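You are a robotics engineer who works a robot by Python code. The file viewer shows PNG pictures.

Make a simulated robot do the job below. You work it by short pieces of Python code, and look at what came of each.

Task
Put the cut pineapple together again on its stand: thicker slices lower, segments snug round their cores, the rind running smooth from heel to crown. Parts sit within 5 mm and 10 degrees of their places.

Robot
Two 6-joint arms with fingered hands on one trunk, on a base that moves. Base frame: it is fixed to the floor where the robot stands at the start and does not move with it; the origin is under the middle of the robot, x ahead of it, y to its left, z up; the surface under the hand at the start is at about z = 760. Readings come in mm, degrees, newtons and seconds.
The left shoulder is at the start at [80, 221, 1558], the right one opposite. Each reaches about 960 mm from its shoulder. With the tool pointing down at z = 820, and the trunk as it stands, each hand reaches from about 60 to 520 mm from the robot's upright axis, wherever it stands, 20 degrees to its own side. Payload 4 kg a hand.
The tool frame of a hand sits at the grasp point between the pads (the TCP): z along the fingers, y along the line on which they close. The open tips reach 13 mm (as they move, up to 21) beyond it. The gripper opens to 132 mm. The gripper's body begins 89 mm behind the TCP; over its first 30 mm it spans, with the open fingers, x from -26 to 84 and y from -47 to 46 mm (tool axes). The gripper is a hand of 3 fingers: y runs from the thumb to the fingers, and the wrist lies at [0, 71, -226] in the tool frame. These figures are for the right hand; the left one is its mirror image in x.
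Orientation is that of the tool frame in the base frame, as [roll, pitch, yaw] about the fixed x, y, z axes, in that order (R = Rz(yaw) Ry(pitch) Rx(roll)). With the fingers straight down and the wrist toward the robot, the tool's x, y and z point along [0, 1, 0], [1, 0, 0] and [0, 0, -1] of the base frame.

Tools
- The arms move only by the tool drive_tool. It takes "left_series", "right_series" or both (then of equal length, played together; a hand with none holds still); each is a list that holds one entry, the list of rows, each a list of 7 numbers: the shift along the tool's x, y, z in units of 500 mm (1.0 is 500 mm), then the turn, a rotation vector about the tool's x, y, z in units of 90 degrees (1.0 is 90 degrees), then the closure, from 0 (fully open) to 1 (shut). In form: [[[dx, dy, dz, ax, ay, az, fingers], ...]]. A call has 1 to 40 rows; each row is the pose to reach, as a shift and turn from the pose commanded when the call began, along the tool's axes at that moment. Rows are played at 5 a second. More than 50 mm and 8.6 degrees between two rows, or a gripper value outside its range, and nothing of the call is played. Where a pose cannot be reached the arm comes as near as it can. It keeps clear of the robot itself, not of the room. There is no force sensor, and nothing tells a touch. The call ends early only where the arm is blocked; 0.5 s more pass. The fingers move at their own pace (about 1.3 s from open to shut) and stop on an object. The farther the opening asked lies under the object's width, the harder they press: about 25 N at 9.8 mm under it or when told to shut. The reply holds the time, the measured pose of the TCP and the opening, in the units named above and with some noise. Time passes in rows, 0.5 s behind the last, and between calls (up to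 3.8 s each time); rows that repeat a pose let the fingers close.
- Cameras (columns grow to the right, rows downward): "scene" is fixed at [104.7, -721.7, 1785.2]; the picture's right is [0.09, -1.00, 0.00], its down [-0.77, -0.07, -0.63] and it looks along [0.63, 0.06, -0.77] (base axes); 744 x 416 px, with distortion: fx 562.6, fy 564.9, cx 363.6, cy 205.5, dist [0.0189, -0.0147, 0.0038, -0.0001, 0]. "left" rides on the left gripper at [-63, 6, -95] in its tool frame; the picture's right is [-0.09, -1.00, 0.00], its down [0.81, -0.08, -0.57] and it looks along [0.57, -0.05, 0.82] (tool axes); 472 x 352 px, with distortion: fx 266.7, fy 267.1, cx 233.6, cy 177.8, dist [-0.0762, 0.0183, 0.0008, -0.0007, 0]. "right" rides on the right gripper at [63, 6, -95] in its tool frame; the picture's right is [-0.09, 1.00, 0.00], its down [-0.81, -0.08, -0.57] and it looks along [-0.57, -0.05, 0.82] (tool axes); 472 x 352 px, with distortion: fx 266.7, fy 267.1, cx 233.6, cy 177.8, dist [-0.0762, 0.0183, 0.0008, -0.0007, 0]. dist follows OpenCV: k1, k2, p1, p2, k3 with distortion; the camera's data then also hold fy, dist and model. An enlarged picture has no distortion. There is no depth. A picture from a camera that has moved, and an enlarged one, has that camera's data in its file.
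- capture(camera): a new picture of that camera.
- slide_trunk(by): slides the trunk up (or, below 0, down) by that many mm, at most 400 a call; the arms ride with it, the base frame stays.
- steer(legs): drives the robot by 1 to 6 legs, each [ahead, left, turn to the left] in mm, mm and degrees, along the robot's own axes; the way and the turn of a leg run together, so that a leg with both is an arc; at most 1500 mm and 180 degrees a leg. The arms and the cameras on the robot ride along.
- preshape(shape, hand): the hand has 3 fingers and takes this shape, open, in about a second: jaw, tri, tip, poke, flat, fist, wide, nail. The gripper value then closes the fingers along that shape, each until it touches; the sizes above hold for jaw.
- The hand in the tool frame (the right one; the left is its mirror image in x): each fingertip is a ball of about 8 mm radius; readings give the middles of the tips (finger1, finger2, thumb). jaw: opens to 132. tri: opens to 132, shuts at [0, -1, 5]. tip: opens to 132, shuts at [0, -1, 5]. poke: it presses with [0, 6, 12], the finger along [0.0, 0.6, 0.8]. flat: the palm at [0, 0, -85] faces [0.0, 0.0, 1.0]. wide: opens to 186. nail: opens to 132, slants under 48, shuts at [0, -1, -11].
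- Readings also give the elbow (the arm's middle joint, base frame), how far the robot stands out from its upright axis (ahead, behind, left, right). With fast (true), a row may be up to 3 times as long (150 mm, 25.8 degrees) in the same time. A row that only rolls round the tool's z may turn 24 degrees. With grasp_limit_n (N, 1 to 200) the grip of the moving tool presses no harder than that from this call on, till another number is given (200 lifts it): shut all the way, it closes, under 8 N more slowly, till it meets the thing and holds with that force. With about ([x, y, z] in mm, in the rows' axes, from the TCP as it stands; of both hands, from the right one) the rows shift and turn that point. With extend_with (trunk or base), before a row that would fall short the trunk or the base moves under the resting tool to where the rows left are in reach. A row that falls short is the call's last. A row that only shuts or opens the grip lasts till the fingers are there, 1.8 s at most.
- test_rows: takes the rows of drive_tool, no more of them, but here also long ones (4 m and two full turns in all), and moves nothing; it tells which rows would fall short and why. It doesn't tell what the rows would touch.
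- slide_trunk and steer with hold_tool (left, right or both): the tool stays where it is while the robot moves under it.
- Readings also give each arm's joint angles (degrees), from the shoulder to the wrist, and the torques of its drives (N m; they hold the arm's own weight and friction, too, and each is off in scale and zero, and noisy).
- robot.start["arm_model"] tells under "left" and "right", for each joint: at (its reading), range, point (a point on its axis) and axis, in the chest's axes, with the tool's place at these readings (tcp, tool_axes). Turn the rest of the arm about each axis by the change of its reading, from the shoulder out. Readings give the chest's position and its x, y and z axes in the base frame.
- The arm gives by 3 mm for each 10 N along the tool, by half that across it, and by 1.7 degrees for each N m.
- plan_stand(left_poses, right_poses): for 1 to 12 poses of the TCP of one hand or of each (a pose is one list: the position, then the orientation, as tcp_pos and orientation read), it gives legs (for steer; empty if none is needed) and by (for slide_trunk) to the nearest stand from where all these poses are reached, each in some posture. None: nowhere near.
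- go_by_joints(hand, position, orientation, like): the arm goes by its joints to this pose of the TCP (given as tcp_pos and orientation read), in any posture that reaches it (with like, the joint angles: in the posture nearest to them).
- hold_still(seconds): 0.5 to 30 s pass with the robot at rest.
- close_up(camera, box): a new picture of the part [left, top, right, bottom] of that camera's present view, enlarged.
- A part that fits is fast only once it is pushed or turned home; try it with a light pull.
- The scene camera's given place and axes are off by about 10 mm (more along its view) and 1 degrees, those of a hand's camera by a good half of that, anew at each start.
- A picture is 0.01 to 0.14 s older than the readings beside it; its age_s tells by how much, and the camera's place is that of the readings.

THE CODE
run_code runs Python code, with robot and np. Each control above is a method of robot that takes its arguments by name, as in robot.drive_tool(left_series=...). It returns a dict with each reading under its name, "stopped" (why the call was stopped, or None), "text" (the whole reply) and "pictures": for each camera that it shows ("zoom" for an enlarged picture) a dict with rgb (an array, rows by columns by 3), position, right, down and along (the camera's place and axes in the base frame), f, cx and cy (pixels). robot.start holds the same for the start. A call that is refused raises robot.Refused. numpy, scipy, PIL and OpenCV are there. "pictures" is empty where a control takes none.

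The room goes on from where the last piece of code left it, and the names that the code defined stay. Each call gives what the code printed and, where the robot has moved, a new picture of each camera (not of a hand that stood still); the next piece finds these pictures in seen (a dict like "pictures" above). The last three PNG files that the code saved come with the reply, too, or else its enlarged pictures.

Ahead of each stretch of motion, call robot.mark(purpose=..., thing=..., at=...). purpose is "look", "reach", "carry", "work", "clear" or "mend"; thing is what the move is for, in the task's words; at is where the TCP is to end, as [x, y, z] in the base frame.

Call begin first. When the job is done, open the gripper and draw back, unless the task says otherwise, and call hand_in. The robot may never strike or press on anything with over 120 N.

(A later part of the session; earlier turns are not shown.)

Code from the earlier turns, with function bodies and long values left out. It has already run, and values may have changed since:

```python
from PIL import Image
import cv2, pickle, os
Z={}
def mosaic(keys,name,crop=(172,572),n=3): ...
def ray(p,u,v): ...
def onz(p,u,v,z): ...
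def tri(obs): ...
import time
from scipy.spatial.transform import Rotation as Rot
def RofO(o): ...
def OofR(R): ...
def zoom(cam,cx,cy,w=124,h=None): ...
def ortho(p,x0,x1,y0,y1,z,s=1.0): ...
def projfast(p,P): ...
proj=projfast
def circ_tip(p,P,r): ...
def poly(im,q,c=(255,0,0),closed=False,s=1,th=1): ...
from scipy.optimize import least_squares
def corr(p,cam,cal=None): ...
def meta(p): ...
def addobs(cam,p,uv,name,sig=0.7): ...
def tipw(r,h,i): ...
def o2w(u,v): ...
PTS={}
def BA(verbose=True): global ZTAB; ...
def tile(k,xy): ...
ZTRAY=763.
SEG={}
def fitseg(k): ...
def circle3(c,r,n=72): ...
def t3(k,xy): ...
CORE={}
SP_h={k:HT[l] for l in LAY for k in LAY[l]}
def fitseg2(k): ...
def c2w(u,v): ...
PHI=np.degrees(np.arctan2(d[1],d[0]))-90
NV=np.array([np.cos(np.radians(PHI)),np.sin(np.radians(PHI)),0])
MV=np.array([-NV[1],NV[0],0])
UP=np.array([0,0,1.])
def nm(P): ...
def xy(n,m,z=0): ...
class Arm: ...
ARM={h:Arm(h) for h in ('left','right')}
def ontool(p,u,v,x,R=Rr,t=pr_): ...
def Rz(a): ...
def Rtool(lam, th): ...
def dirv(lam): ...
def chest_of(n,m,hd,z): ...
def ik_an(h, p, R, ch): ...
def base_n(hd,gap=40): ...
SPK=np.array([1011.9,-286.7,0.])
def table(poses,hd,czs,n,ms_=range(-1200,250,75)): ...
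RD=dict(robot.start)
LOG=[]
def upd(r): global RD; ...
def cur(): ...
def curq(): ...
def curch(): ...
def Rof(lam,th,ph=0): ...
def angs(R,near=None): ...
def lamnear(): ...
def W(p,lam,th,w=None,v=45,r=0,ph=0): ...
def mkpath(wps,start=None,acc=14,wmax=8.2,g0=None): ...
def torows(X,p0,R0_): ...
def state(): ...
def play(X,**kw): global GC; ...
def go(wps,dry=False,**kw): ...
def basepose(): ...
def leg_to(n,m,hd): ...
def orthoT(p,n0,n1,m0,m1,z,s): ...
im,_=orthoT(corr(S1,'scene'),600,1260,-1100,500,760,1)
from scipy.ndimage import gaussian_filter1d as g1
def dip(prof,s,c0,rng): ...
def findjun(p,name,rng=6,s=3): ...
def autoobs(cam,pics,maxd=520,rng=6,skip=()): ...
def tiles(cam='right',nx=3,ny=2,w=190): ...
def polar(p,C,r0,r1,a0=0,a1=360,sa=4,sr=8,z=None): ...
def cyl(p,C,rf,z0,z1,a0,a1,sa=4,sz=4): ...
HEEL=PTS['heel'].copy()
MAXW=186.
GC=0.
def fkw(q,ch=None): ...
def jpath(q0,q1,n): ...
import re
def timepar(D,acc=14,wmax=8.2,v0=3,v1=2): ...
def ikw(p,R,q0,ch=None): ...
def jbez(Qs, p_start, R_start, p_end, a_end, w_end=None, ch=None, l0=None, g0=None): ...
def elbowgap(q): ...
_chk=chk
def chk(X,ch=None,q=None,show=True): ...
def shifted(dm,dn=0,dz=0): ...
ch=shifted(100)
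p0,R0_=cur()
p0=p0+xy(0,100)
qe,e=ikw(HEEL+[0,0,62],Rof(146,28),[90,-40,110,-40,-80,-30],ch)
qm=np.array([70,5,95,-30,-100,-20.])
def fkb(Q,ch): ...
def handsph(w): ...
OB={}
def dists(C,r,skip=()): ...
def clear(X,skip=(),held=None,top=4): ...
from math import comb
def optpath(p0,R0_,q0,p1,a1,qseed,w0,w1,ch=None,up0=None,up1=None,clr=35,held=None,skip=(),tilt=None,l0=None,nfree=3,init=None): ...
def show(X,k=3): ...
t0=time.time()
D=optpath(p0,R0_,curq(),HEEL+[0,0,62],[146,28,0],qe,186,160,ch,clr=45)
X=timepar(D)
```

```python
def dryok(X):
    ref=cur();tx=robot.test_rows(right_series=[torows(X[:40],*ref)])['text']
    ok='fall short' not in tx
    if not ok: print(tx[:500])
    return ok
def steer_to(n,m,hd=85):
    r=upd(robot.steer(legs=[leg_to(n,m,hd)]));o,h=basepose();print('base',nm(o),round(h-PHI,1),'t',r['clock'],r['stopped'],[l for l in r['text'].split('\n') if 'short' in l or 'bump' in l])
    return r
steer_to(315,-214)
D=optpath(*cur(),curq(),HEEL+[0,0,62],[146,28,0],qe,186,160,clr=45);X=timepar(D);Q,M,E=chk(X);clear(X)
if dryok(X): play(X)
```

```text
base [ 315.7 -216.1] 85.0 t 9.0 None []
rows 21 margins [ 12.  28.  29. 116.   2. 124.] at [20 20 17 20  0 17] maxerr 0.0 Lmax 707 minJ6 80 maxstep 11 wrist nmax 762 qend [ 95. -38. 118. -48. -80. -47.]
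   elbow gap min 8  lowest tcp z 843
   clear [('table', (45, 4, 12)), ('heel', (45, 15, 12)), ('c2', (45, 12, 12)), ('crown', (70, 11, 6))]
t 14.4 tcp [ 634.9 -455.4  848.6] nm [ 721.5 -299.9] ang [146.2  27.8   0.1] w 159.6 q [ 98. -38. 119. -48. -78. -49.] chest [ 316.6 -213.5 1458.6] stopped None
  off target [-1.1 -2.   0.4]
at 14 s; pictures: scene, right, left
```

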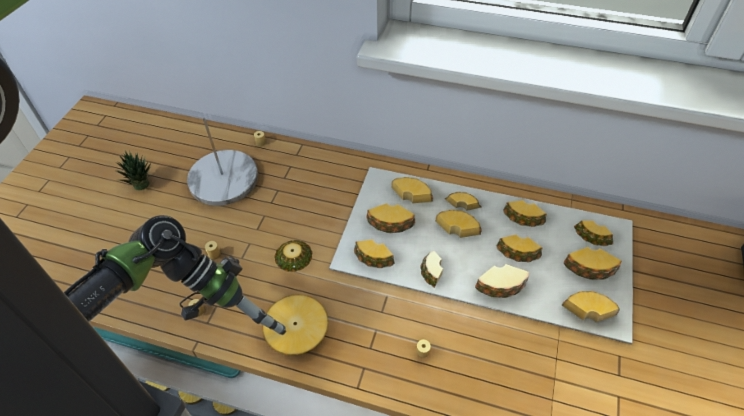

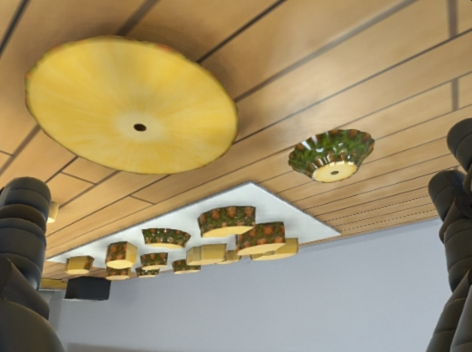

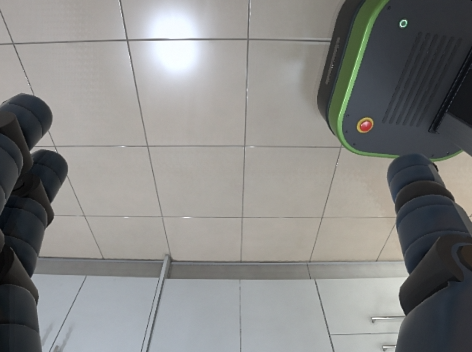

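```python
print(RD['text'])
za=zoom('scene',250,290,200);zb=zoom('scene',296,324,124)
Image.fromarray(np.vstack([za['rgb'],zb['rgb']])).save('a.png')
print(nm(onz(corr(seen['scene'],'scene'),295,324,786)))
for s,q in zip(X,Q):
    R=Rof(*s[3:6]);w=(1-s[6])*186
    print(nm(s[:3]).round(0),s[3:6].round(0),'thumb',nm(s[:3]+R@[0,-w/2-9,0]).round(0),q.round(0))
```

```text
clock: 14.4
left_tcp_pos: [521.5, 221.0, 885.8]
left_orientation: [-179.8, -0.1, 161.9]
left_gripper_width: 132.0
left_shape: jaw
left_fingertips: [[-11.9, 73.6, 5.0], [11.7, 73.9, 4.3], [-0.1, -74.3, 3.6]]
left_joint angles: [-29.9, 53.8, 0.0, 15.9, 19.3, -104.9, 28.9]
left_joint torques: [-1.99, 21.93, 0.37, 7.94, 0.11, -0.72, 0.58]
left_elbow: [315.1, 81.6, 1268.3]
right_tcp_pos: [634.9, -455.4, 848.6]
right_orientation: [-179.9, 27.8, 133.1]
right_gripper_width: 159.6
right_shape: wide
right_fingertips: [[12.7, 87.9, -4.2], [-12.2, 88.7, -4.1], [-0.7, -88.9, -5.2]]
right_joint angles: [97.5, -37.6, 0.0, 118.6, -48.1, -78.2, -49.2]
right_joint torques: [-0.22, -4.44, -1.2, 6.79, -0.44, -0.04, 0.19]
right_elbow: [315.3, -190.4, 1136.6]
right joints allow a turn about the tool's z of: [30.0, -60.0]
trunk travel left (down, up): [-711.0, 129.0]
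robot x, y, heading: [258.6, -279.7, 71.6]
stands out: [696.0, 290.0, 318.0, 475.0]
chest position: [260.1, -279.6, 1458.6]
chest axes: [[0.3107, 0.9505, -0.002], [-0.9505, 0.3107, 0.0007], [0.0013, 0.0016, 1.0]]
[ 716.2 -375.7  786. ]
[599. 365. 843.] [175.   1.  -1.] thumb [591. 263. 841.] [   1.   40.   34.   -1. -113.   -1.]
[621. 369. 843.] [176.   2.  -4.] thumb [615. 268. 835.] [   2.   38.   39.   -4. -112.   -3.]
[657. 369. 843.] [177.   5.  -9.] thumb [653. 269. 828.] [   5.   34.   47.   -8. -111.   -6.]
[699. 353. 844.] [177.   8. -13.] thumb [698. 255. 822.] [   8.   28.   57.  -13. -111.  -11.]
[734. 323. 846.] [177.  10. -15.] thumb [733. 227. 820.] [  12.   21.   67.  -16. -110.  -14.]
[760. 286. 848.] [176.  12. -17.] thumb [759. 191. 821.] [  16.   16.   76.  -18. -110.  -18.]
[780. 245. 851.] [175.  13. -17.] thumb [778. 151. 822.] [  20.   10.   84.  -20. -111.  -21.]
[795. 202. 853.] [173.  13. -18.] thumb [791. 109. 824.] [  24.    5.   90.  -21. -111.  -24.]
[805. 157. 855.] [172.  14. -17.] thumb [799.  65. 827.] [  28.    0.   96.  -23. -111.  -27.]
[812. 112. 857.] [170.  14. -17.] thumb [802.  21. 830.] [  32.   -4.  101.  -24. -111.  -30.]
[816.  67. 859.] [168.  14. -16.] thumb [802. -24. 834.] [  37.   -9.  106.  -25. -111.  -33.]
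[816.  21. 860.] [165.  14. -15.] thumb [799. -69. 837.] [  42.  -13.  110.  -27. -110.  -36.]
[814. -25. 861.] [163.  15. -13.] thumb [ 793. -114.  840.] [  48.  -16.  113.  -28. -109.  -39.]
[810. -70. 860.] [160.  15. -12.] thumb [ 783. -158.  842.] [  54.  -20.  115.  -30. -107.  -41.]
[ 802. -115.  858.] [157.  17. -10.] thumb [ 771. -201.  843.] [  60.  -23.  117.  -33. -105.  -44.]
[ 791. -159.  856.] [154.  18.  -8.] thumb [ 756. -243.  844.] [  67.  -26.  118.  -35. -101.  -46.]
[ 777. -203.  852.] [152.  20.  -6.] thumb [ 737. -284.  844.] [ 75. -29. 118. -38. -97. -47.]
[ 758. -244.  850.] [149.  23.  -3.] thumb [ 714. -322.  845.] [ 82. -32. 118. -42. -91. -48.]
[ 741. -274.  848.] [147.  25.  -1.] thumb [ 693. -350.  846.] [ 89. -35. 118. -45. -86. -48.]
[ 728. -291.  848.] [146.  27.  -0.] thumb [ 679. -366.  847.] [ 93. -37. 118. -47. -82. -47.]
[ 722. -298.  848.] [146.  28.   0.] thumb [ 672. -372.  848.] [ 95. -38. 118. -48. -80. -47.]
at 14 s; pictures: a.png
```

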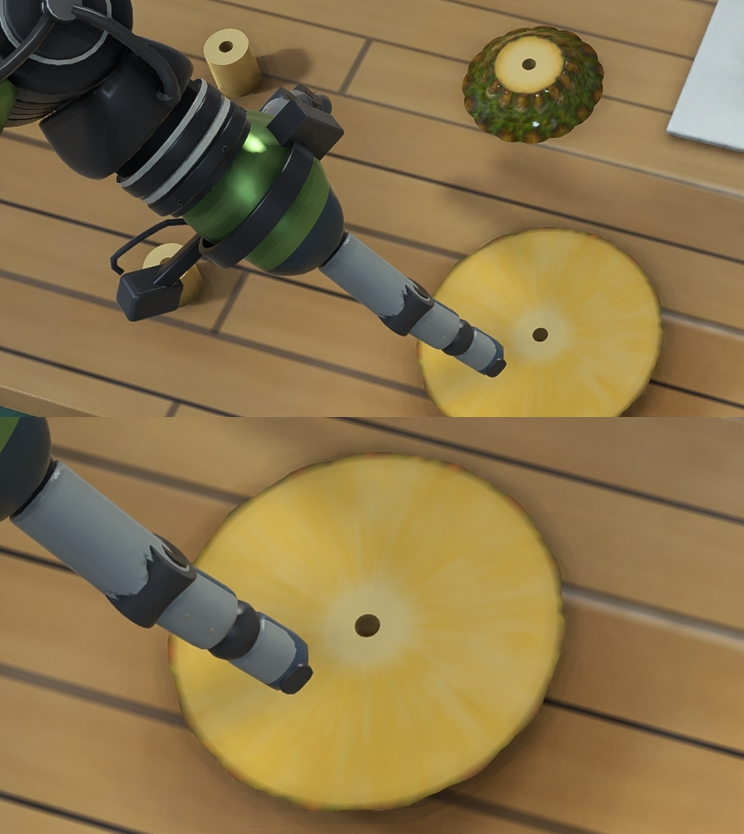

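```python
T2=tiles();print(autoobs('right',T2))
zh=zoom('right',139,127,80);zc=zoom('right',335,160,100);zh2=zoom('right',135,108,230)
def blob(p,u,v,rad,thr=0.72):
    g=p['rgb'].astype(float).mean(2);y0,x0=max(int(v-rad),0),max(int(u-rad),0);c=cv2.GaussianBlur(g[y0:int(v+rad),x0:int(u+rad)],(0,0),0.8)
    bg=np.percentile(c,80);lo=c.min();mk=(c<lo+(bg-lo)*thr).astype(np.uint8);n,lab,stt,cen=cv2.connectedComponentsWithStats(mk)
    i=1+np.argmin([np.hypot(*(cen[j]-[u-x0,v-y0]))+(1e3 if stt[j,4]<20 else 0) for j in range(1,n)])
    ct=max(cv2.findContours((lab==i).astype(np.uint8),cv2.RETR_EXTERNAL,cv2.CHAIN_APPROX_NONE)[0],key=len);e=cv2.fitEllipse(ct)
    return (e[0][0]+x0,e[0][1]+y0),np.array(e[1]).round(1)
def uvof(p,src,u,v): o,d=ray(src,u,v);return proj(p,o+d*300)[0]
a=blob(zh,*uvof(zh,seen['right'],139,127),60);b=blob(zc,*uvof(zc,seen['right'],335,172),28);c=blob(zb,368,208,30);print(a,b,c)
addobs('right',zh,a[0],'heel2',0.4);addobs('scene',zb,c[0],'heel2',0.5);addobs('right',zc,b[0],'cap',0.5)
BA()
for k in ('c3','heel','heel2','cap','c4','spike_foot'): print(k,PTS[k])
HEEL=PTS['heel2'].copy()
p=corr(zb,'scene');a=polar(p,onz(p,*c[0],HEEL[2]),58,70);p=corr(zh2,'right');b=polar(p,HEEL,58,70)
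for x in range(0,360,24): cv2.line(a,(x*4,80),(x*4,96),(255,0,0),1)
p=corr(Z['heel'],'scene');a0=polar(p,onz(p,371,204,HEEL[2]),58,70)
Image.fromarray(np.vstack([a0[:,:1440],a[:,:1440],b[:,:1440],np.hstack([zh2['rgb'][:350],zc['rgb'][:350],zh['rgb'][:350],np.zeros((350,24,3),np.uint8)])])).save('c.png')
```

```text
{'Tj2_2': [718.9, -527.1], 'Tj2_3': [759.8, -527.1], 'Tj2_4': [800.8, -526.7], 'Tj2_5': [840.3, -526.5]}
((244.58104705810547, 183.76233673095703), array([43.7, 77.6])) ((228.70663452148438, 239.37291717529297), array([17. , 42.1])) ((366.8977222442627, 208.25001335144043), array([22.5, 25. ]))
scene [1.45, -0.0, -5.13, -0.13, -0.28, 2.12] sd [6.72, 3.34, 3.52, 0.16, 0.32, 0.14]
right [-1.69, 0.38, 5.45, 0.77, -0.12, -0.28] sd [0.77, 0.53, 0.74, 0.1, 0.18, 0.11]
left [1.32, 3.05, 15.46, -0.1, -0.0, -0.07] sd [1.65, 1.16, 0.83, 0.59, 0.57, 0.32]
ztab 760.4 +- 1.1 rms 0.36 worst [('scene', 'tip', 8, np.float64(1.8)), ('right', 'Tj2_3', 88, np.float64(1.0)), ('scene', 'tip', 10, np.float64(0.9)), ('scene', 'tip', 7, np.float64(0.9)), ('scene', 'tip', 6, np.float64(0.8))]
c3 [ 644.6 -316.7  786.5]
heel [ 635.2 -452.1  786.5]
heel2 [ 613.6 -526.5  785.8]
cap [ 789.8 -493.6  779.4]
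c4 [ 581.8 -778.6  782. ]
spike_foot [1005.2 -287.9  781.5]
at 14 s; pictures: c.png
```

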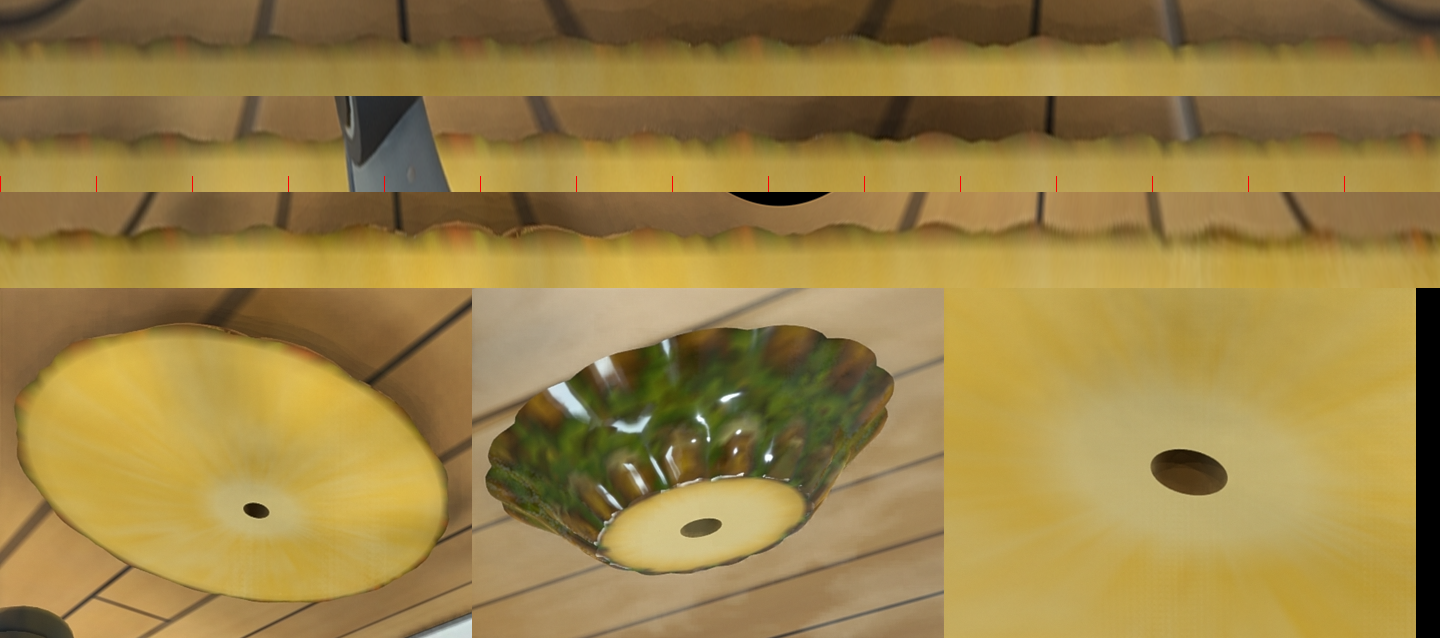

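```python
OB['heel']=(*HEEL[:2],65,786)
tgt=np.r_[HEEL[:2],783]+dirv(146)*1.5
robot.mark(purpose='mend',thing='heel of the pineapple (it had shifted)',at=[float(x) for x in tgt])
steer_to(315,-300);state()
robot.mark(purpose='reach',thing='heel of the pineapple',at=[float(x) for x in tgt])
X=mkpath([W(tgt+[0,0,35],146,28,w=154,v=20,r=15),W(tgt,146,28,w=150,v=10)]);chk(X);clear(X,skip=('heel',))
if dryok(X): play(X)
print(RD['right_fingertips'],[nm(tipw(RD,'right',i)) for i in range(3)])
```

```text
base [ 315.8 -300.1] 85.0 t 16.3 None []
t 16.3 tcp [ 617.  -536.2  848.7] nm [ 722.3 -382.7] ang [146.2  27.8   0.2] w 159.6 q [ 97. -38. 119. -48. -78. -49.] chest [ 316.9 -295.8 1458.8] stopped None
rows 6 margins [ 13.  29.  30. 115.  35. 126.] at [0 0 0 5 0 0] maxerr 0.1 Lmax 493 minJ6 76 maxstep 3 wrist nmax 673 qend [ 92. -35. 106. -49. -76. -37.]
   elbow gap min 69  lowest tcp z 783
   clear [('table', (2, 5, 0)), ('cap', (60, 5, 6)), ('c3', (120, 5, 2)), ('c2', (162, 2, 0))]
t 18.1 tcp [ 611.6 -528.5  782.2] nm [ 715.3 -376.4] ang [146.2  27.9   0.1] w 148.7 q [ 94. -35. 106. -50. -74. -39.] chest [ 316.5 -298.  1457.8] stopped None
  off target [-1.  -3.1 -0.8]
[[12.3, 82.5, 0.8], [-12.0, 82.5, 1.0], [0.3, -83.0, -0.6]] [array([ 752.6, -302.1,  775.6]), array([ 770.5, -314.1,  786.8]), array([ 668.6, -445. ,  782.7])]
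at 18 s; pictures: scene, right, left
```

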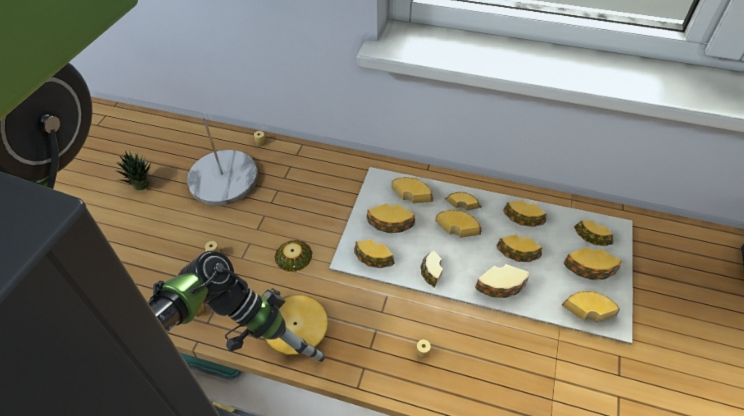

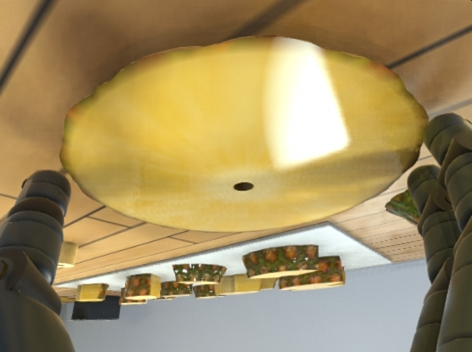

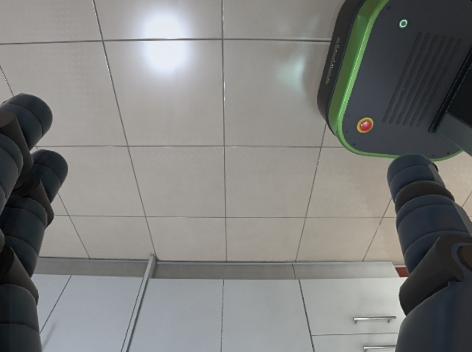

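```python
rr=robot.capture(camera='right');print(rr.keys(),rr['text'])
P=np.array([robot.capture(camera='right')['pictures']['right']['position'] for i in range(8)]);print(P.mean(0),P.std(0).round(2).tolist(),seen['right']['position'])
zh=zoom('right',243,186,80);a=blob(zh,236,176,70);print(a)
addobs('right',zh,a[0],'heel2',0.3);print(autoobs('right',tiles()));BA();print(PTS['heel2'])
p,R=cur();print('hole in tool',R.T@(PTS['heel2']-p))
```

```text
dict_keys(['stopped', 'text', 'taken', 'pictures']) taken
[ 547.6 -448.9  836.5] [0.0, 0.0, 0.0] [ 547.6 -448.9  836.5]
((237.72203826904297, 181.2022705078125), array([ 52.3, 121.7]))
{'Tj2_2': [720.1, -530.5]}
scene [0.9, 0.36, -2.85, -0.1, -0.31, 2.1] sd [6.07, 3.33, 3.19, 0.16, 0.3, 0.14]
right [-1.72, 0.25, 5.76, 0.7, -0.1, -0.29] sd [0.73, 0.51, 0.71, 0.09, 0.16, 0.1]
left [1.32, 3.05, 15.46, -0.1, -0.0, -0.07] sd [1.65, 1.16, 0.83, 0.59, 0.57, 0.32]
ztab 761.4 +- 1.0 rms 0.40 worst [('scene', 'tip', 8, np.float64(1.8)), ('right', 'Tj2_3', 88, np.float64(1.2)), ('scene', 'tip', 10, np.float64(1.1)), ('scene', 'tip', 6, np.float64(1.1)), ('right', 'tip', 1, np.float64(1.0))]
[ 613.5 -525.7  787.4]
hole in tool [-1.8  3.3 -4.9]
at 18 s; pictures: 126_zoom.png, 127_zoom.png, 128_zoom.png
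```

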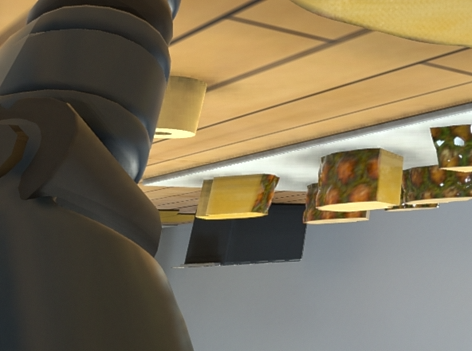

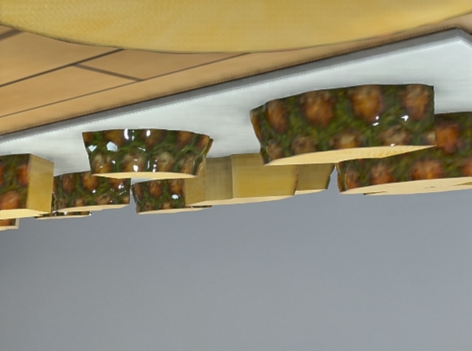

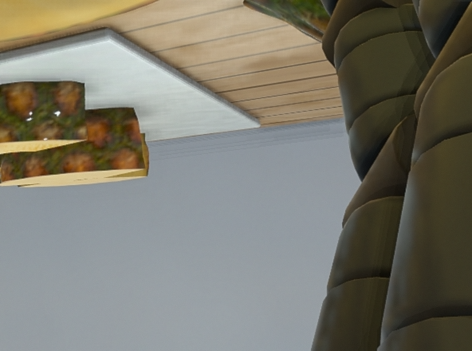

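```python
def tiny(): Image.fromarray(np.zeros((8,8,3),np.uint8)).save('none.png')
def still(p,a,w,n=1): return np.tile(np.r_[p,a,1-w/MAXW],(n,1))
p,R=cur();a=np.array(angs(R,lamnear()));p1=p+R@[0,3,0]
X=np.vstack([still(p1,a,138),still(p1,a,128),still(p1,a,119,2)])
play(X,grasp_limit_n=20);print(RD['right_fingertips'])
zh=zoom('right',236,186,80);h0=blob(zh,236,176,70);RG=dict(RD);zh_full=zoom('right',236,140,400);print(h0)
if RD['right_gripper_width']>122:
    robot.mark(purpose='carry',thing='heel of the pineapple',at=[float(SPK[0]),float(SPK[1]),802.])
    p,R=cur();go([W(p+[0,0,45],*a[:2],v=14)]);print(RD['right_fingertips'])
    zh1=zoom('right',236,186,80);print(blob(zh1,236,176,70));zh_full1=zoom('right',236,140,400)
    Image.fromarray(np.hstack([zh_full['rgb'],zh_full1['rgb']])).save('a.png')
```

```text
t 19.7 tcp [ 613.  -526.   783.7] nm [ 716.1 -373.7] ang [146.1  28.3   0.3] w 129.0 q [ 92. -35. 106. -50. -75. -38.] chest [ 317.4 -297.1 1458.9] stopped None
  off target [-0.8  0.5  1.5]
[[11.7, 67.1, 7.1], [-11.8, 68.8, 7.4], [0.7, -69.0, 5.9]]
((265.5453186035156, 167.2645606994629), array([53.7, 97.3]))
rows 4 margins [ 15.  28.  32. 115.  35. 129.] at [3 3 3 0 3 3] maxerr 0.0 Lmax 484 minJ6 77 maxstep 3 wrist nmax 668 qend [ 92. -38. 115. -48. -80. -43.]
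   elbow gap min 67  lowest tcp z 793
t 21.0 tcp [ 611.3 -525.7  828.7] nm [ 714.4 -373.8] ang [146.   27.7  -0.2] w 128.6 q [ 94. -38. 116. -48. -79. -44.] chest [ 317.  -297.2 1457.6] stopped None
  off target [-1.7  0.3  0. ]
[[12.1, 65.5, 7.1], [-11.8, 68.8, 7.4], [-0.5, -67.4, 7.1]]
((265.59583282470703, 160.21439743041992), array([52.5, 96.8]))
at 21 s; pictures: scene, right, a.png
```

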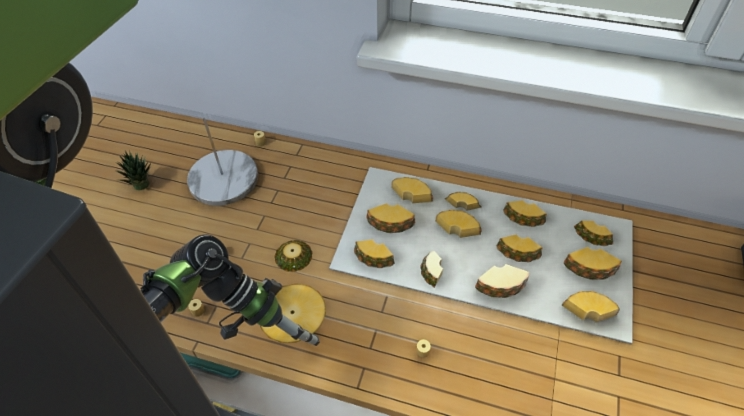

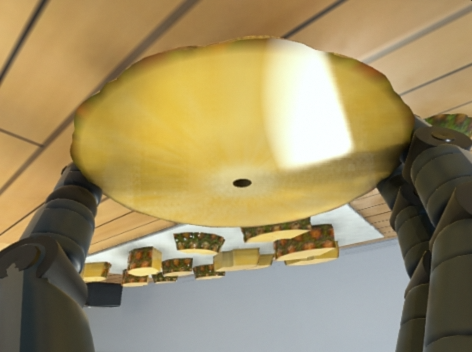

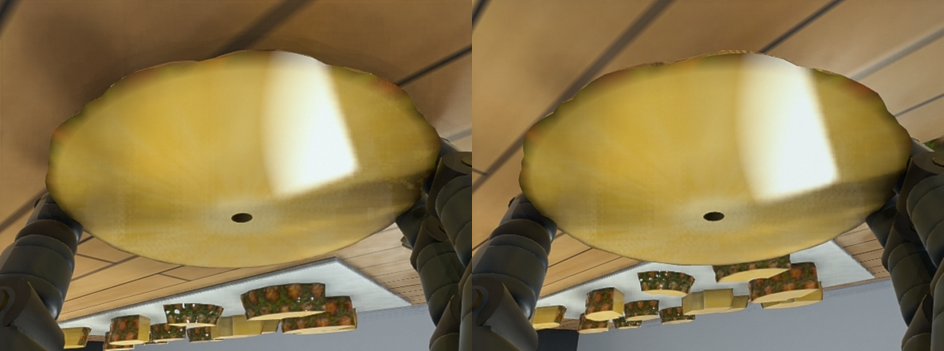

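```python
zs1=zoom('scene',293,312,124);hs=blob(zs1,372,210,30);h1=blob(zh1,236,176,70)
Xh,res=tri([(corr(zs1,'scene'),*hs[0]),(corr(zh1,'right'),*h1[0])]);p,R=cur();print('hole',Xh,res,'in tool',R.T@(Xh-p))
def basis(nv):
    nv=nv/np.linalg.norm(nv);a=NV-nv*(NV@nv);a/=np.linalg.norm(a);return a,np.cross(nv,a),nv
def rim(pc,C,nv,r0,dr=4,step=3,sign=None):
    a,b,nv=basis(nv);out=[];img=cv2.GaussianBlur(pc['rgb'],(0,0),0.8).astype(np.float32);rs=np.arange(r0-dr,r0+dr,0.05)
    for t in np.arange(0,360,step):
        d=np.cos(np.radians(t))*a+np.sin(np.radians(t))*b;q=proj(pc,C+rs[:,None]*d).astype(np.float32)
        if q.min()<1 or q[:,0].max()>img.shape[1]-2 or q[:,1].max()>img.shape[0]-2: continue
        v=cv2.remap(img,q[None,:,0],q[None,:,1],cv2.INTER_LINEAR)[0];g=np.linalg.norm(g1(v,3,axis=0,order=1),axis=1);i=8+np.argmax(g[8:-8]);out.append([t,*q[i],g[i]])
    return np.array(out)
def fitdisc(views,C,nv,r0,holes=(),dr=3,fixr=True):
    for it in range(3):
        Es=[rim(pc,C,nv,r0,dr) for pc in views];a,b,n_=basis(nv)
        def f(x):
            c=C+x[:3];n2=n_+x[3]*a/57.3+x[4]*b/57.3;n2/=np.linalg.norm(n2);o=[]
            for pc,E in zip(views,Es):
                D=np.array([ray(pc,u,v)[1] for u,v in E[:,1:3]]);O=pc['position'];P=O+D*(((c-O)@n2)/(D@n2))[:,None];o.append((np.linalg.norm(P-c,axis=1)-r0-x[5])/0.5)
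            for pc,uv in holes:
                O,d=ray(pc,*uv);e=(c-O)-d*((c-O)@d);o.append(e/0.12)
            return np.concatenate(o+[[x[5]/(0.3 if fixr else 3)]])
        s=least_squares(f,np.zeros(6),loss='cauchy');x=s.x;C=C+x[:3];nv=n_+x[3]*a/57.3+x[4]*b/57.3;nv/=np.linalg.norm(nv);dr=max(dr*0.7,1.2)
    return C,nv,r0+x[5],np.median(np.abs(s.fun))*0.5
def tiltstr(nv): return 'tilt n %.1f m %.1f'%(np.degrees(nv@NV),np.degrees(nv@MV))
pc0=corr(zh_full,'right');print('on table',*[(c,tiltstr(n_),r_,e) for c,n_,r_,e in [fitdisc([pc0],PTS['heel2'],UP,65,[(corr(zh,'right'),h0[0])])]])
pc=corr(zh_full1,'right')
C1,n1,r1,e=fitdisc([pc],Xh,UP,65,[(corr(zh1,'right'),h1[0])]);print('lifted',C1,tiltstr(n1),r1,e,'tool',R.T@(C1-p))
C2,n2,r2,e=fitdisc([corr(zs1,'scene')],Xh,UP,65,[(corr(zs1,'scene'),hs[0]),(corr(zh1,'right'),h1[0])],fixr=False);print('scene',C2,tiltstr(n2),r2,e)
def circn(C,nv,r,n=90):
    a,b,_=basis(nv);t=np.linspace(0,2*np.pi,n);return C+r*(np.outer(np.cos(t),a)+np.outer(np.sin(t),b))
im=cv2.resize(pc['rgb'],None,fx=2,fy=2,interpolation=cv2.INTER_CUBIC);poly(im,proj(pc,circn(C1,n1,65)),s=2);Image.fromarray(im[60:580]).save('a.png')
```

```text
hole [ 614.2 -525.5  831.3] [0.4, 0.4] in tool [-2.8  2.3 -1.5]
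Traceback (most recent call last):
  File "code33", line 26, in <module>
    pc0=corr(zh_full,'right');print('on table',*[(c,tiltstr(n_),r_,e) for c,n_,r_,e in [fitdisc([pc0],PTS['heel2'],UP,65,[(corr(zh,'right'),h0[0])])]])
                                                                                        ~~~~~~~^^^^^^^^^^^^^^^^^^^^^^^^^^^^^^^^^^^^^^^^^^^^^^^^^^^^^
  File "code33", line 23, in fitdisc
    s=least_squares(f,np.zeros(6),loss='cauchy');x=s.x;C=C+x[:3];nv=n_+x[3]*a/57.3+x[4]*b/57.3;nv/=np.linalg.norm(nv);dr=max(dr*0.7,1.2)
  File "code33", line 19, in f
    D=np.array([ray(pc,u,v)[1] for u,v in E[:,1:3]]);O=pc['position'];P=O+D*(((c-O)@n2)/(D@n2))[:,None];o.append((np.linalg.norm(P-c,axis=1)-r0-x[5])/0.5)
                                          ~^^^^^^^
IndexError: too many indices for array: array is 1-dimensional, but 2 were indexed
at 21 s; pictures: 136_zoom.png
```

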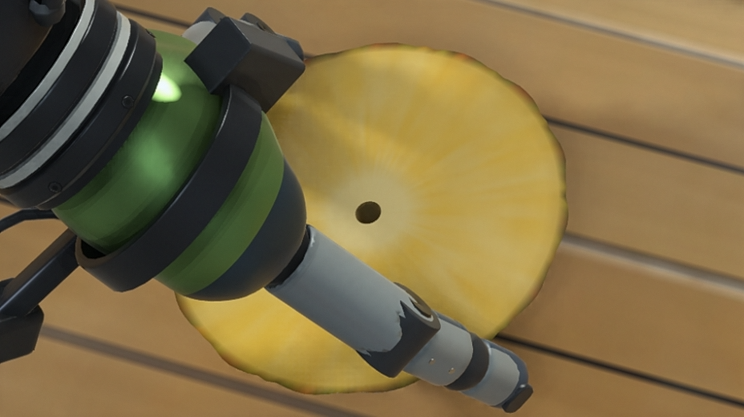

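```python
print(proj(pc0,PTS['heel2']),pc0['rgb'].shape,pc0['position'],pc0['f'],rim(pc0,PTS['heel2'],UP,65,3).shape)
def rays(pc,uv):
    if pc.get('dist') is not None: return np.array([ray(pc,u,v)[1] for u,v in uv])
    D=pc['along']+np.outer((uv[:,0]-pc['cx'])/pc['f'],pc['right'])+np.outer((uv[:,1]-pc['cy'])/pc['f'],pc['down']);return D/np.linalg.norm(D,axis=1)[:,None]
def fitdisc(views,C,nv,r0,holes=(),dr=3,fixr=True,sig=0.5):
    for it in range(3):
        Es=[rim(pc,C,nv,r0,dr) for pc in views];a,b,n_=basis(nv);Ds=[rays(pc,E[:,1:3]) for pc,E in zip(views,Es)]
        def f(x,rob=True):
            c=C+x[:3];n2=n_+x[3]*a/57.3+x[4]*b/57.3;n2/=np.linalg.norm(n2);o=[]
            for pc,D in zip(views,Ds):
                O=pc['position'];P=O+D*(((c-O)@n2)/(D@n2))[:,None];e=(np.linalg.norm(P-c,axis=1)-r0-x[5])/sig;o.append(np.sign(e)*np.sqrt(np.log1p(e*e)))
            for pc,uv in holes:
                O,d=ray(pc,*uv);e=(c-O)-d*((c-O)@d);o.append(e/0.12)
            return np.concatenate(o+[[x[5]/(0.1 if fixr else 3)],x[:5]/10])
        s=least_squares(f,np.zeros(6));x=s.x;C=C+x[:3];nv=n_+x[3]*a/57.3+x[4]*b/57.3;nv/=np.linalg.norm(nv);dr=max(dr*0.7,1.2)
    return C,nv,r0+x[5],np.median(np.abs(s.fun))*sig
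def circn(C,nv,r,n=90):
    a,b,_=basis(nv);t=np.linspace(0,2*np.pi,n);return C+r*(np.outer(np.cos(t),a)+np.outer(np.sin(t),b))
c,n_,r_,e=fitdisc([pc0],PTS['heel2'],UP,65,[(corr(zh,'right'),h0[0])]);print('on table',c,tiltstr(n_),r_,e)
pc=corr(zh_full1,'right')
C1,n1,r1,e=fitdisc([pc],Xh,UP,65,[(corr(zh1,'right'),h1[0])]);print('lifted',C1,tiltstr(n1),r1,e,'tool',R.T@(C1-p))
C2,n2,r2,e=fitdisc([corr(zs1,'scene')],Xh,UP,65,[(corr(zs1,'scene'),hs[0]),(corr(zh1,'right'),h1[0])],fixr=False);print('scene',C2,tiltstr(n2),r2,e)
im=cv2.resize(pc['rgb'],None,fx=2,fy=2,interpolation=cv2.INTER_CUBIC);poly(im,proj(pc,circn(C1,n1,65)),s=2);Image.fromarray(im[60:580]).save('a.png')
```

```text
[[236.6 219.2]] (351, 472, 3) [ 551.6 -452.3  833.5] 294.3 (120, 4)
on table [ 616.6 -527.2  785.2] tilt n 0.5 m 1.2 64.99100401678938 0.39908707884873
lifted [ 616.  -527.3  830.3] tilt n 1.1 m 0.1 64.99029459291346 0.4202630014191053 tool [-4.6  2.3  0.6]
scene [ 614.  -525.3  831.5] tilt n 2.6 m 2.5 64.4949809652615 0.38608762744398806
at 21 s; pictures: a.png
```

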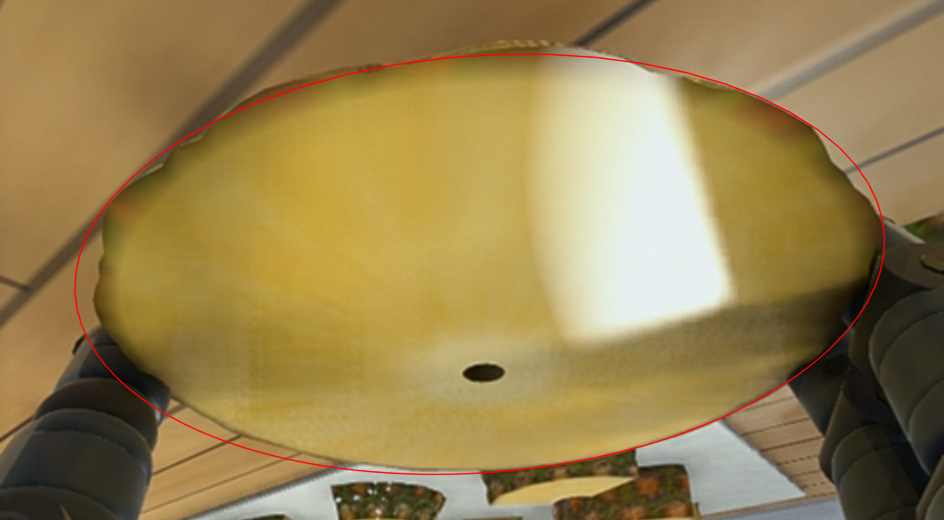

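```python
c0=onz(corr(zh,'right'),*h0[0],786.5);print(c0)
a=polar(pc0,c0,55,75,sr=5);b=polar(pc,Xh,55,75,sr=5);c=polar(corr(zs1,'scene'),Xh,55,75,sr=5)
im=np.vstack([a,b,c])
for y in (50,150,250): im[y,::4]=(255,0,0)
Image.fromarray(im).save('a.png')
```

```text
[ 615.  -525.1  786.5]
at 21 s; pictures: a.png
```

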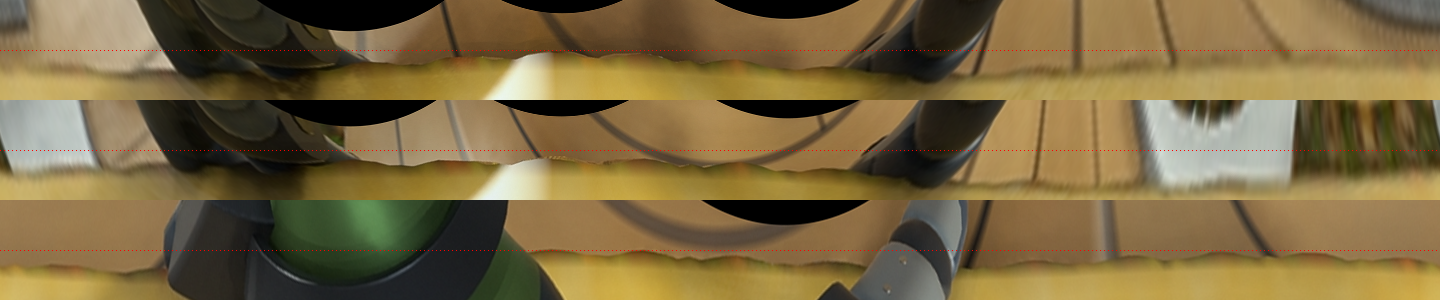

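```python
p,R=cur();HT_=R.T@(Xh-p);Rg=Rof(146.1,28.2,0.2);AX=Rg.T@UP
def heldring(c,ax,r,rs,depth):
    a,b,_=basis(ax);t=np.radians(np.arange(0,360,45))
    return np.c_[np.vstack([c-ax*depth+r*(np.outer(np.cos(t),a)+np.outer(np.sin(t),b)),c-ax*depth]),np.full(9,rs)]
held=heldring(HT_,AX,51,14,13)
pf=corr(Z['stand'],'scene');SPK=onz(pf,*t3('stand',(689,1030)),779);p2=corr(Z['spike'],'scene')
ZTIP=least_squares(lambda z:proj(p2,[SPK[0],SPK[1],z[0]])[0]-t3('spike',(1113,911)),[950]).x[0];print(SPK,ZTIP);SPK[2]=0
OB['spike']=(*SPK[:2],4,ZTIP+3);OB['stand']=(*SPK[:2],85,781);OB.pop('heel',None)
a1=[177,28.2,0.2];p1=SPK+[0,0,ZTIP+26+16]-Rof(*a1)@HT_
D=optpath(p,R,curq(),p1,a1,[60,20,70,-30,-90,-30],119,119,up0=np.array([0,0,70.]),up1=np.array([0,0,40.]),clr=50,held=held,tilt=3);D[:,7]=40;X=timepar(D,acc=10);chk(X);clear(X,held=held);show(X,2)
print(dryok(X))
```

```text
[1007.2 -286.   779. ] 959.8605982906477
rows 17 margins [ 15.  28.  26. 112.   4. 106.] at [ 0  0  3 13 12 12] maxerr 0.0 Lmax 546 minJ6 81 maxstep 5 wrist nmax 941 qend [  51.   17.   94.  -51. -109.  -61.]
   elbow gap min 30  lowest tcp z 836
   clear [('spike', (12, 16, 37)), ('table', (49, 0, 32)), ('cap', (74, 3, 34)), ('I', (116, 3, 32))]
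   716,-374,836 146/28/-0 | 748,-362,864 149/28/-0 | 808,-322,888 154/28/-1 | 863,-272,915 159/28/-0 | 917,-228,954 163/28/-0 | 972,-186,992 167/29/-1 | 1019,-128,1015 172/29/-1 | 1042,-70,1013 176/28/-0 | 1044,-53,999 177/28/0
True
at 21 s; pictures: scene
```

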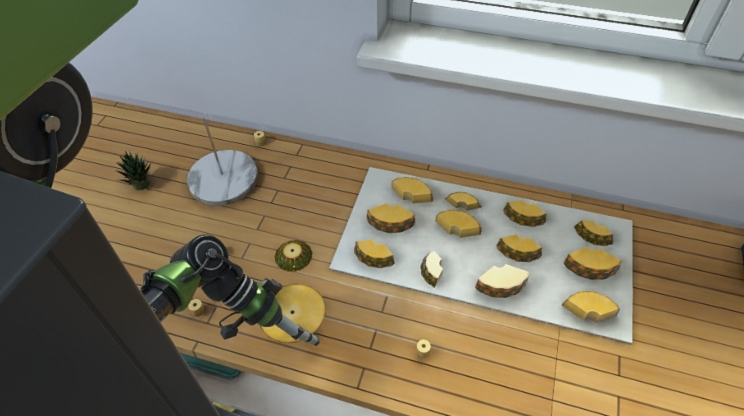

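```python
D[:,7]=34;X=timepar(D,acc=8);play(X);print(RD['right_fingertips'])
p,R=cur();Cp=p+R@HT_
uv=proj(corr(seen['scene'],'scene'),[Cp,SPK+[0,0,900]]);zs1=zoom('scene',*uv[0]);zs2=zoom('scene',*uv[1])
uv=proj(corr(seen['right'],'right'),[Cp,SPK+[0,0,890]]);print(uv);zh1=zoom('right',*uv[0],80);zh2=zoom('right',*uv[1],100)
ims=[]
for z,c in ((zs1,'scene'),(zs2,'scene'),(zh1,'right'),(zh2,'right')):
    im=z['rgb'].copy();pc=corr(z,c);poly(im,proj(pc,circle3(Cp,4.1)));poly(im,proj(pc,[SPK+[0,0,779],SPK+[0,0,ZTIP]]),(0,0,255));ims.append(im)
Image.fromarray(np.vstack([np.hstack([ims[0][:,136:608],ims[1][:,136:608]]),np.hstack([ims[2][:350],ims[3][:350]])])).save('a.png')
```

```text
t 26.1 tcp [1005.7 -286.5  999.4] nm [1044.4  -51.5] ang [177.1  28.4  -0.2] w 129.4 q [  52.   16.   96.  -51. -109.  -62.] chest [ 319.4 -295.2 1458.3] stopped None
  off target [0.9 1.3 0.2]
[[11.7, 65.2, 8.0], [-12.3, 68.7, 7.0], [-0.5, -67.4, 7.1]]
[[28111.9  9850.7]
 [ 2443.2   483.6]]
at 26 s; pictures: scene, right, a.png
```

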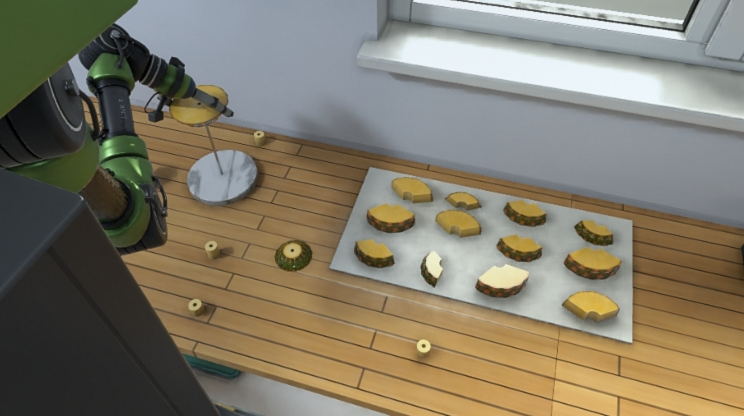

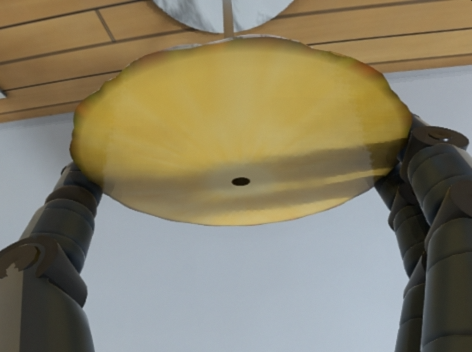

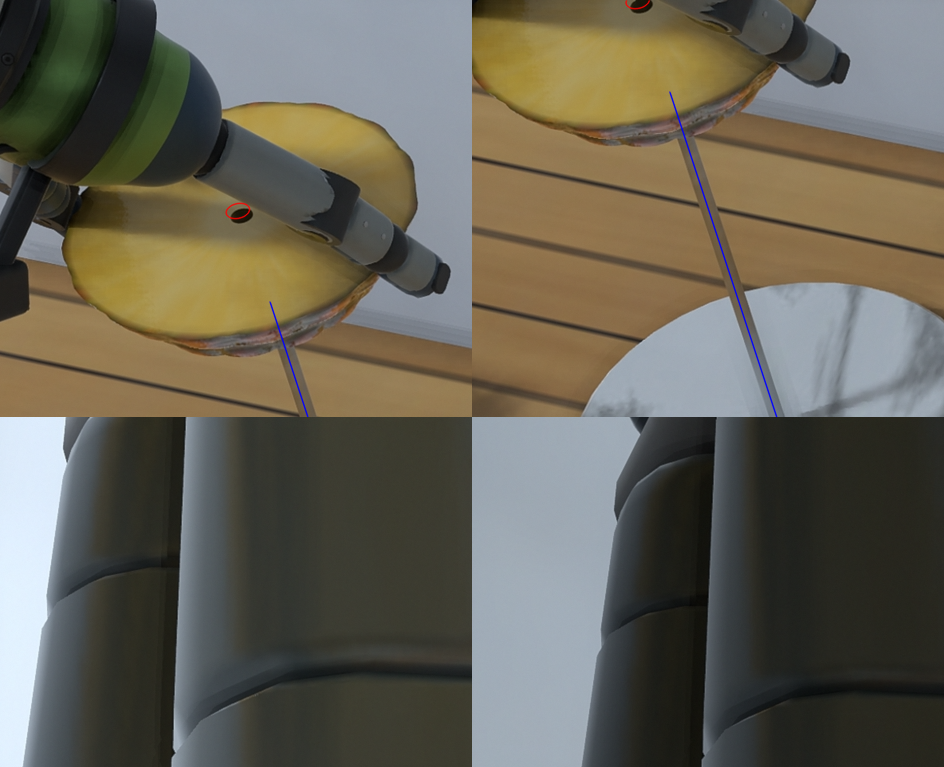

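```python
def look(cam): return robot.capture(camera=cam)['pictures'][cam]
def zat(cam,P,w=None,base=None):
    base=base or look(cam);uv=proj(corr(base,cam),P)[0];return zoom(cam,uv[0],uv[1],w or (124 if cam=='scene' else 80))
def spikeline(pc,S,z0,z1,rng=4,rad=3.2):
    # lateral offset (mm, to the right in the view) of the spike from the vertical through S
    v=np.r_[S[:2]-pc['position'][:2],0];v/=np.linalg.norm(v);t=np.array([v[1],-v[0],0]);us=np.arange(-10,10.01,0.05);zs=np.linspace(z0,z1,60)
    P=np.r_[S[:2],0]+zs[:,None,None]*UP+us[None,:,None]*t;q=proj(pc,P.reshape(-1,3)).reshape(len(zs),len(us),2).astype(np.float32)
    im=cv2.remap(pc['rgb'].astype(np.float32),q[...,0],q[...,1],cv2.INTER_CUBIC);g=np.median(np.linalg.norm(g1(im,4,axis=1,order=1),axis=2),0)
    best=max(((g[i-k]*g[i+k])**0.5,us[i],k*0.05) for i in np.where(np.abs(us)<=rng)[0] for k in range(52,76))
    return best[1],2*best[2],t,im.clip(0,255).astype(np.uint8)
def solve_lat(L):
    A=np.array([t[:2] for o,t in L]);return np.r_[np.linalg.lstsq(A,np.array([o for o,t in L]),rcond=None)[0],0]
zh1=zat('right',Cp);zh2=zoom('right',228,25,80)
hs=blob(zs1,*proj(corr(zs1,'scene'),Cp)[0]+[2,3],17);h1=blob(zh1,*proj(corr(zh1,'right'),Cp)[0],70);print(hs,h1)
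Xh,res=tri([(corr(zs1,'scene'),*hs[0]),(corr(zh1,'right'),*h1[0])]);print('hole',Xh,res,'tool',R.T@(Xh-p))
o1=spikeline(corr(zs2,'scene'),SPK,830,925);o2=spikeline(corr(zh2,'right'),SPK,868,900)
print(o1[:2],o2[:2]);S2=SPK+solve_lat([(o1[0],o1[2]),(o2[0],o2[2])]);print('spike',S2,'offset hole-spike',(Xh-S2)[:2])
im=zh2['rgb'].copy();poly(im,proj(corr(zh2,'right'),[S2+[0,0,779],S2+[0,0,ZTIP]]),(0,0,255))
Image.fromarray(np.hstack([im[:350],zh1['rgb'][:350],cv2.resize(np.vstack([o1[3],o2[3]]),(400,350))])).save('a.png')
```

```text
((377.41117668151855, 215.4473934173584), array([14.3, 22.7])) ((240.02806091308594, 181.43805694580078), array([ 51.8, 113.5]))
hole [1008.4 -285.4 1000.7] [1.0, 1.0] tool [-2.6  1.8 -0.1]
(np.float64(0.15000000000014424), 5.9) (np.float64(0.20000000000014495), 6.0)
spike [1007.1 -286.2    0. ] offset hole-spike [1.3 0.8]
at 26 s; pictures: a.png
```

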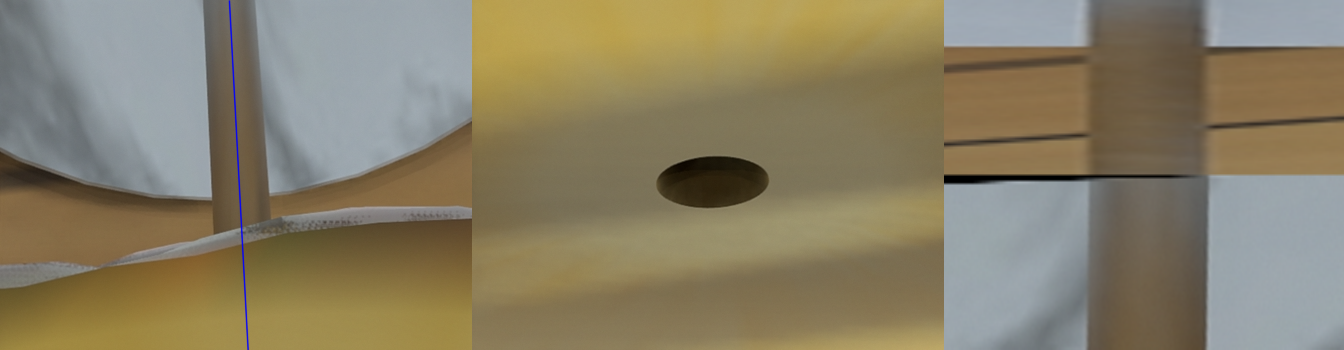

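```python
def latoff(pc,uv,S):
    o,d=ray(pc,*uv);v=np.r_[d[:2],0];v/=np.linalg.norm(v);t=np.array([v[1],-v[0],0]);return (o-S)@t,t
SPK=S2.copy();off=solve_lat([latoff(corr(zs1,'scene'),hs[0],SPK),latoff(corr(zh1,'right'),h1[0],SPK)]);print('lateral offset',off)
off=(off+np.r_[(Xh-SPK)[:2],0])/2
p,R=cur();a=angs(R,lamnear())
go([W(p-off-[0,0,8],*a[:2],ph=a[2],v=6,r=4),W(p-off-[0,0,26],*a[:2],ph=a[2],v=4)]);print(RD['right_fingertips'])
p,R=cur();Cp=p+R@HT_;zh1b=zoom('right',*proj(look('right'),ray(zh1,236,176)[0]*0+Cp)[0],80);zs1=zat('scene',Cp)
h1b=blob(zh1b,*proj(corr(zh1b,'right'),Cp)[0],70);hs=blob(zs1,*proj(corr(zs1,'scene'),Cp)[0]+[2,3],17)
Xh,res=tri([(corr(zs1,'scene'),*hs[0]),(corr(zh1b,'right'),*h1b[0])]);print('hole',Xh,res,'tool',R.T@(Xh-p),'lat',solve_lat([latoff(corr(zs1,'scene'),hs[0],SPK),latoff(corr(zh1b,'right'),h1b[0],SPK)]))
Image.fromarray(np.hstack([zs1['rgb'][:350,136:608],zh1b['rgb'][:350]])).save('a.png')
```

```text
lateral offset [2.  1.1 0. ]
rows 6 margins [ 56.  81.  53. 113.   6. 111.] at [5 5 0 0 0 0] maxerr 0.0 Lmax 554 minJ6 106 maxstep 1 wrist nmax 940 qend [  51.   15.   92.  -50. -106.  -58.]
   elbow gap min 149  lowest tcp z 973
t 27.6 tcp [1003.  -287.1  973.9] nm [1041.9  -52.7] ang [177.1  28.5  -0.3] w 129.1 q [  52.   15.   93.  -50. -106.  -59.] chest [ 319.4 -295.  1458.4] stopped None
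  off target [-1.1  0.4  0.5]
[[11.7, 65.2, 8.0], [-12.3, 68.7, 7.0], [-0.5, -67.4, 7.1]]
hole [1007.2 -287.   976.8] [0.5, 0.5] tool [-4.9  1.3 -0.6] lat [ 0.5 -0.6  0. ]
at 28 s; pictures: scene, right, a.png
```

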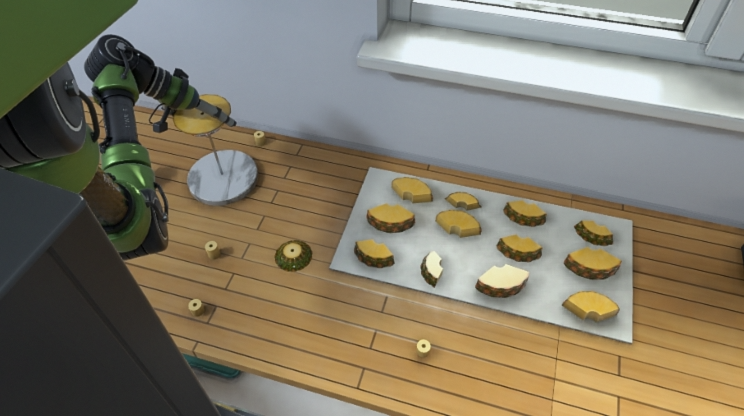

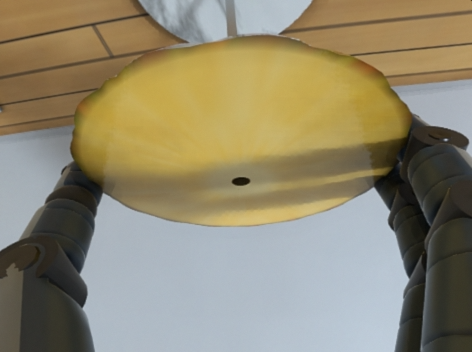

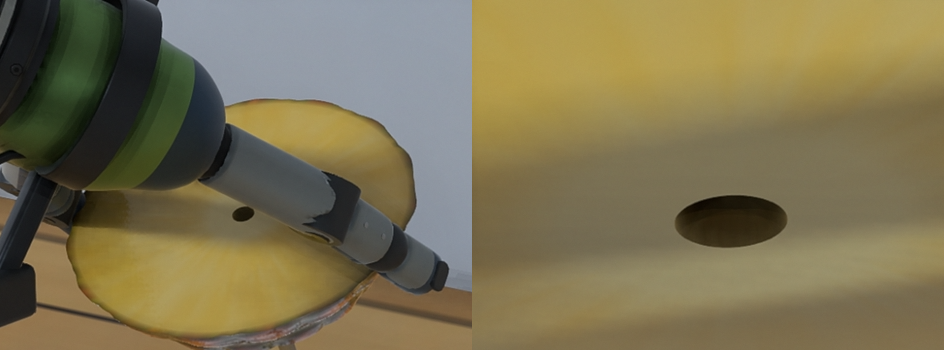

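```python
p,R=cur();a=angs(R,lamnear());dz=975.6-(779+25.5)
c=np.array([-0.2,0.4,0])
go([W(p+c-[0,0,25],*a[:2],ph=a[2],v=8),W(p+c-[0,0,dz-15],*a[:2],ph=a[2],v=18),W(p+c-[0,0,dz],*a[:2],ph=a[2],v=4)]);print(RD['right_fingertips'],RD['right_joint torques'],LOG[-2]['right_joint torques'])
zs1=zat('scene',SPK+[0,0,800]);Image.fromarray(zs1['rgb']).save('a.png')
```

```text
rows 15 margins [ 56.  80.  56. 114.   9. 115.] at [0 5 0 0 0 0] maxerr 0.0 Lmax 657 minJ6 87 maxstep 4 wrist nmax 938 qend [ 51.  17.  61. -47. -87. -36.]
   elbow gap min 144  lowest tcp z 803
t 30.9 tcp [1003.7 -288.1  805. ] nm [1042.9  -53.5] ang [177.2  28.8   0. ] w 129.2 q [ 51.  17.  62. -47. -87. -37.] chest [ 317.8 -296.5 1458.8] stopped None
  off target [ 0.9 -1.4  2.2]
[[11.2, 64.3, 7.6], [-12.2, 66.6, 7.4], [-0.6, -67.8, 6.6]] [-1.39, 8.1, -1.01, 3.57, 0.47, -0.66, -0.08] [0.21, 11.08, -1.05, 7.03, -0.75, -0.02, 0.26]
at 31 s; pictures: scene, right, a.png
```

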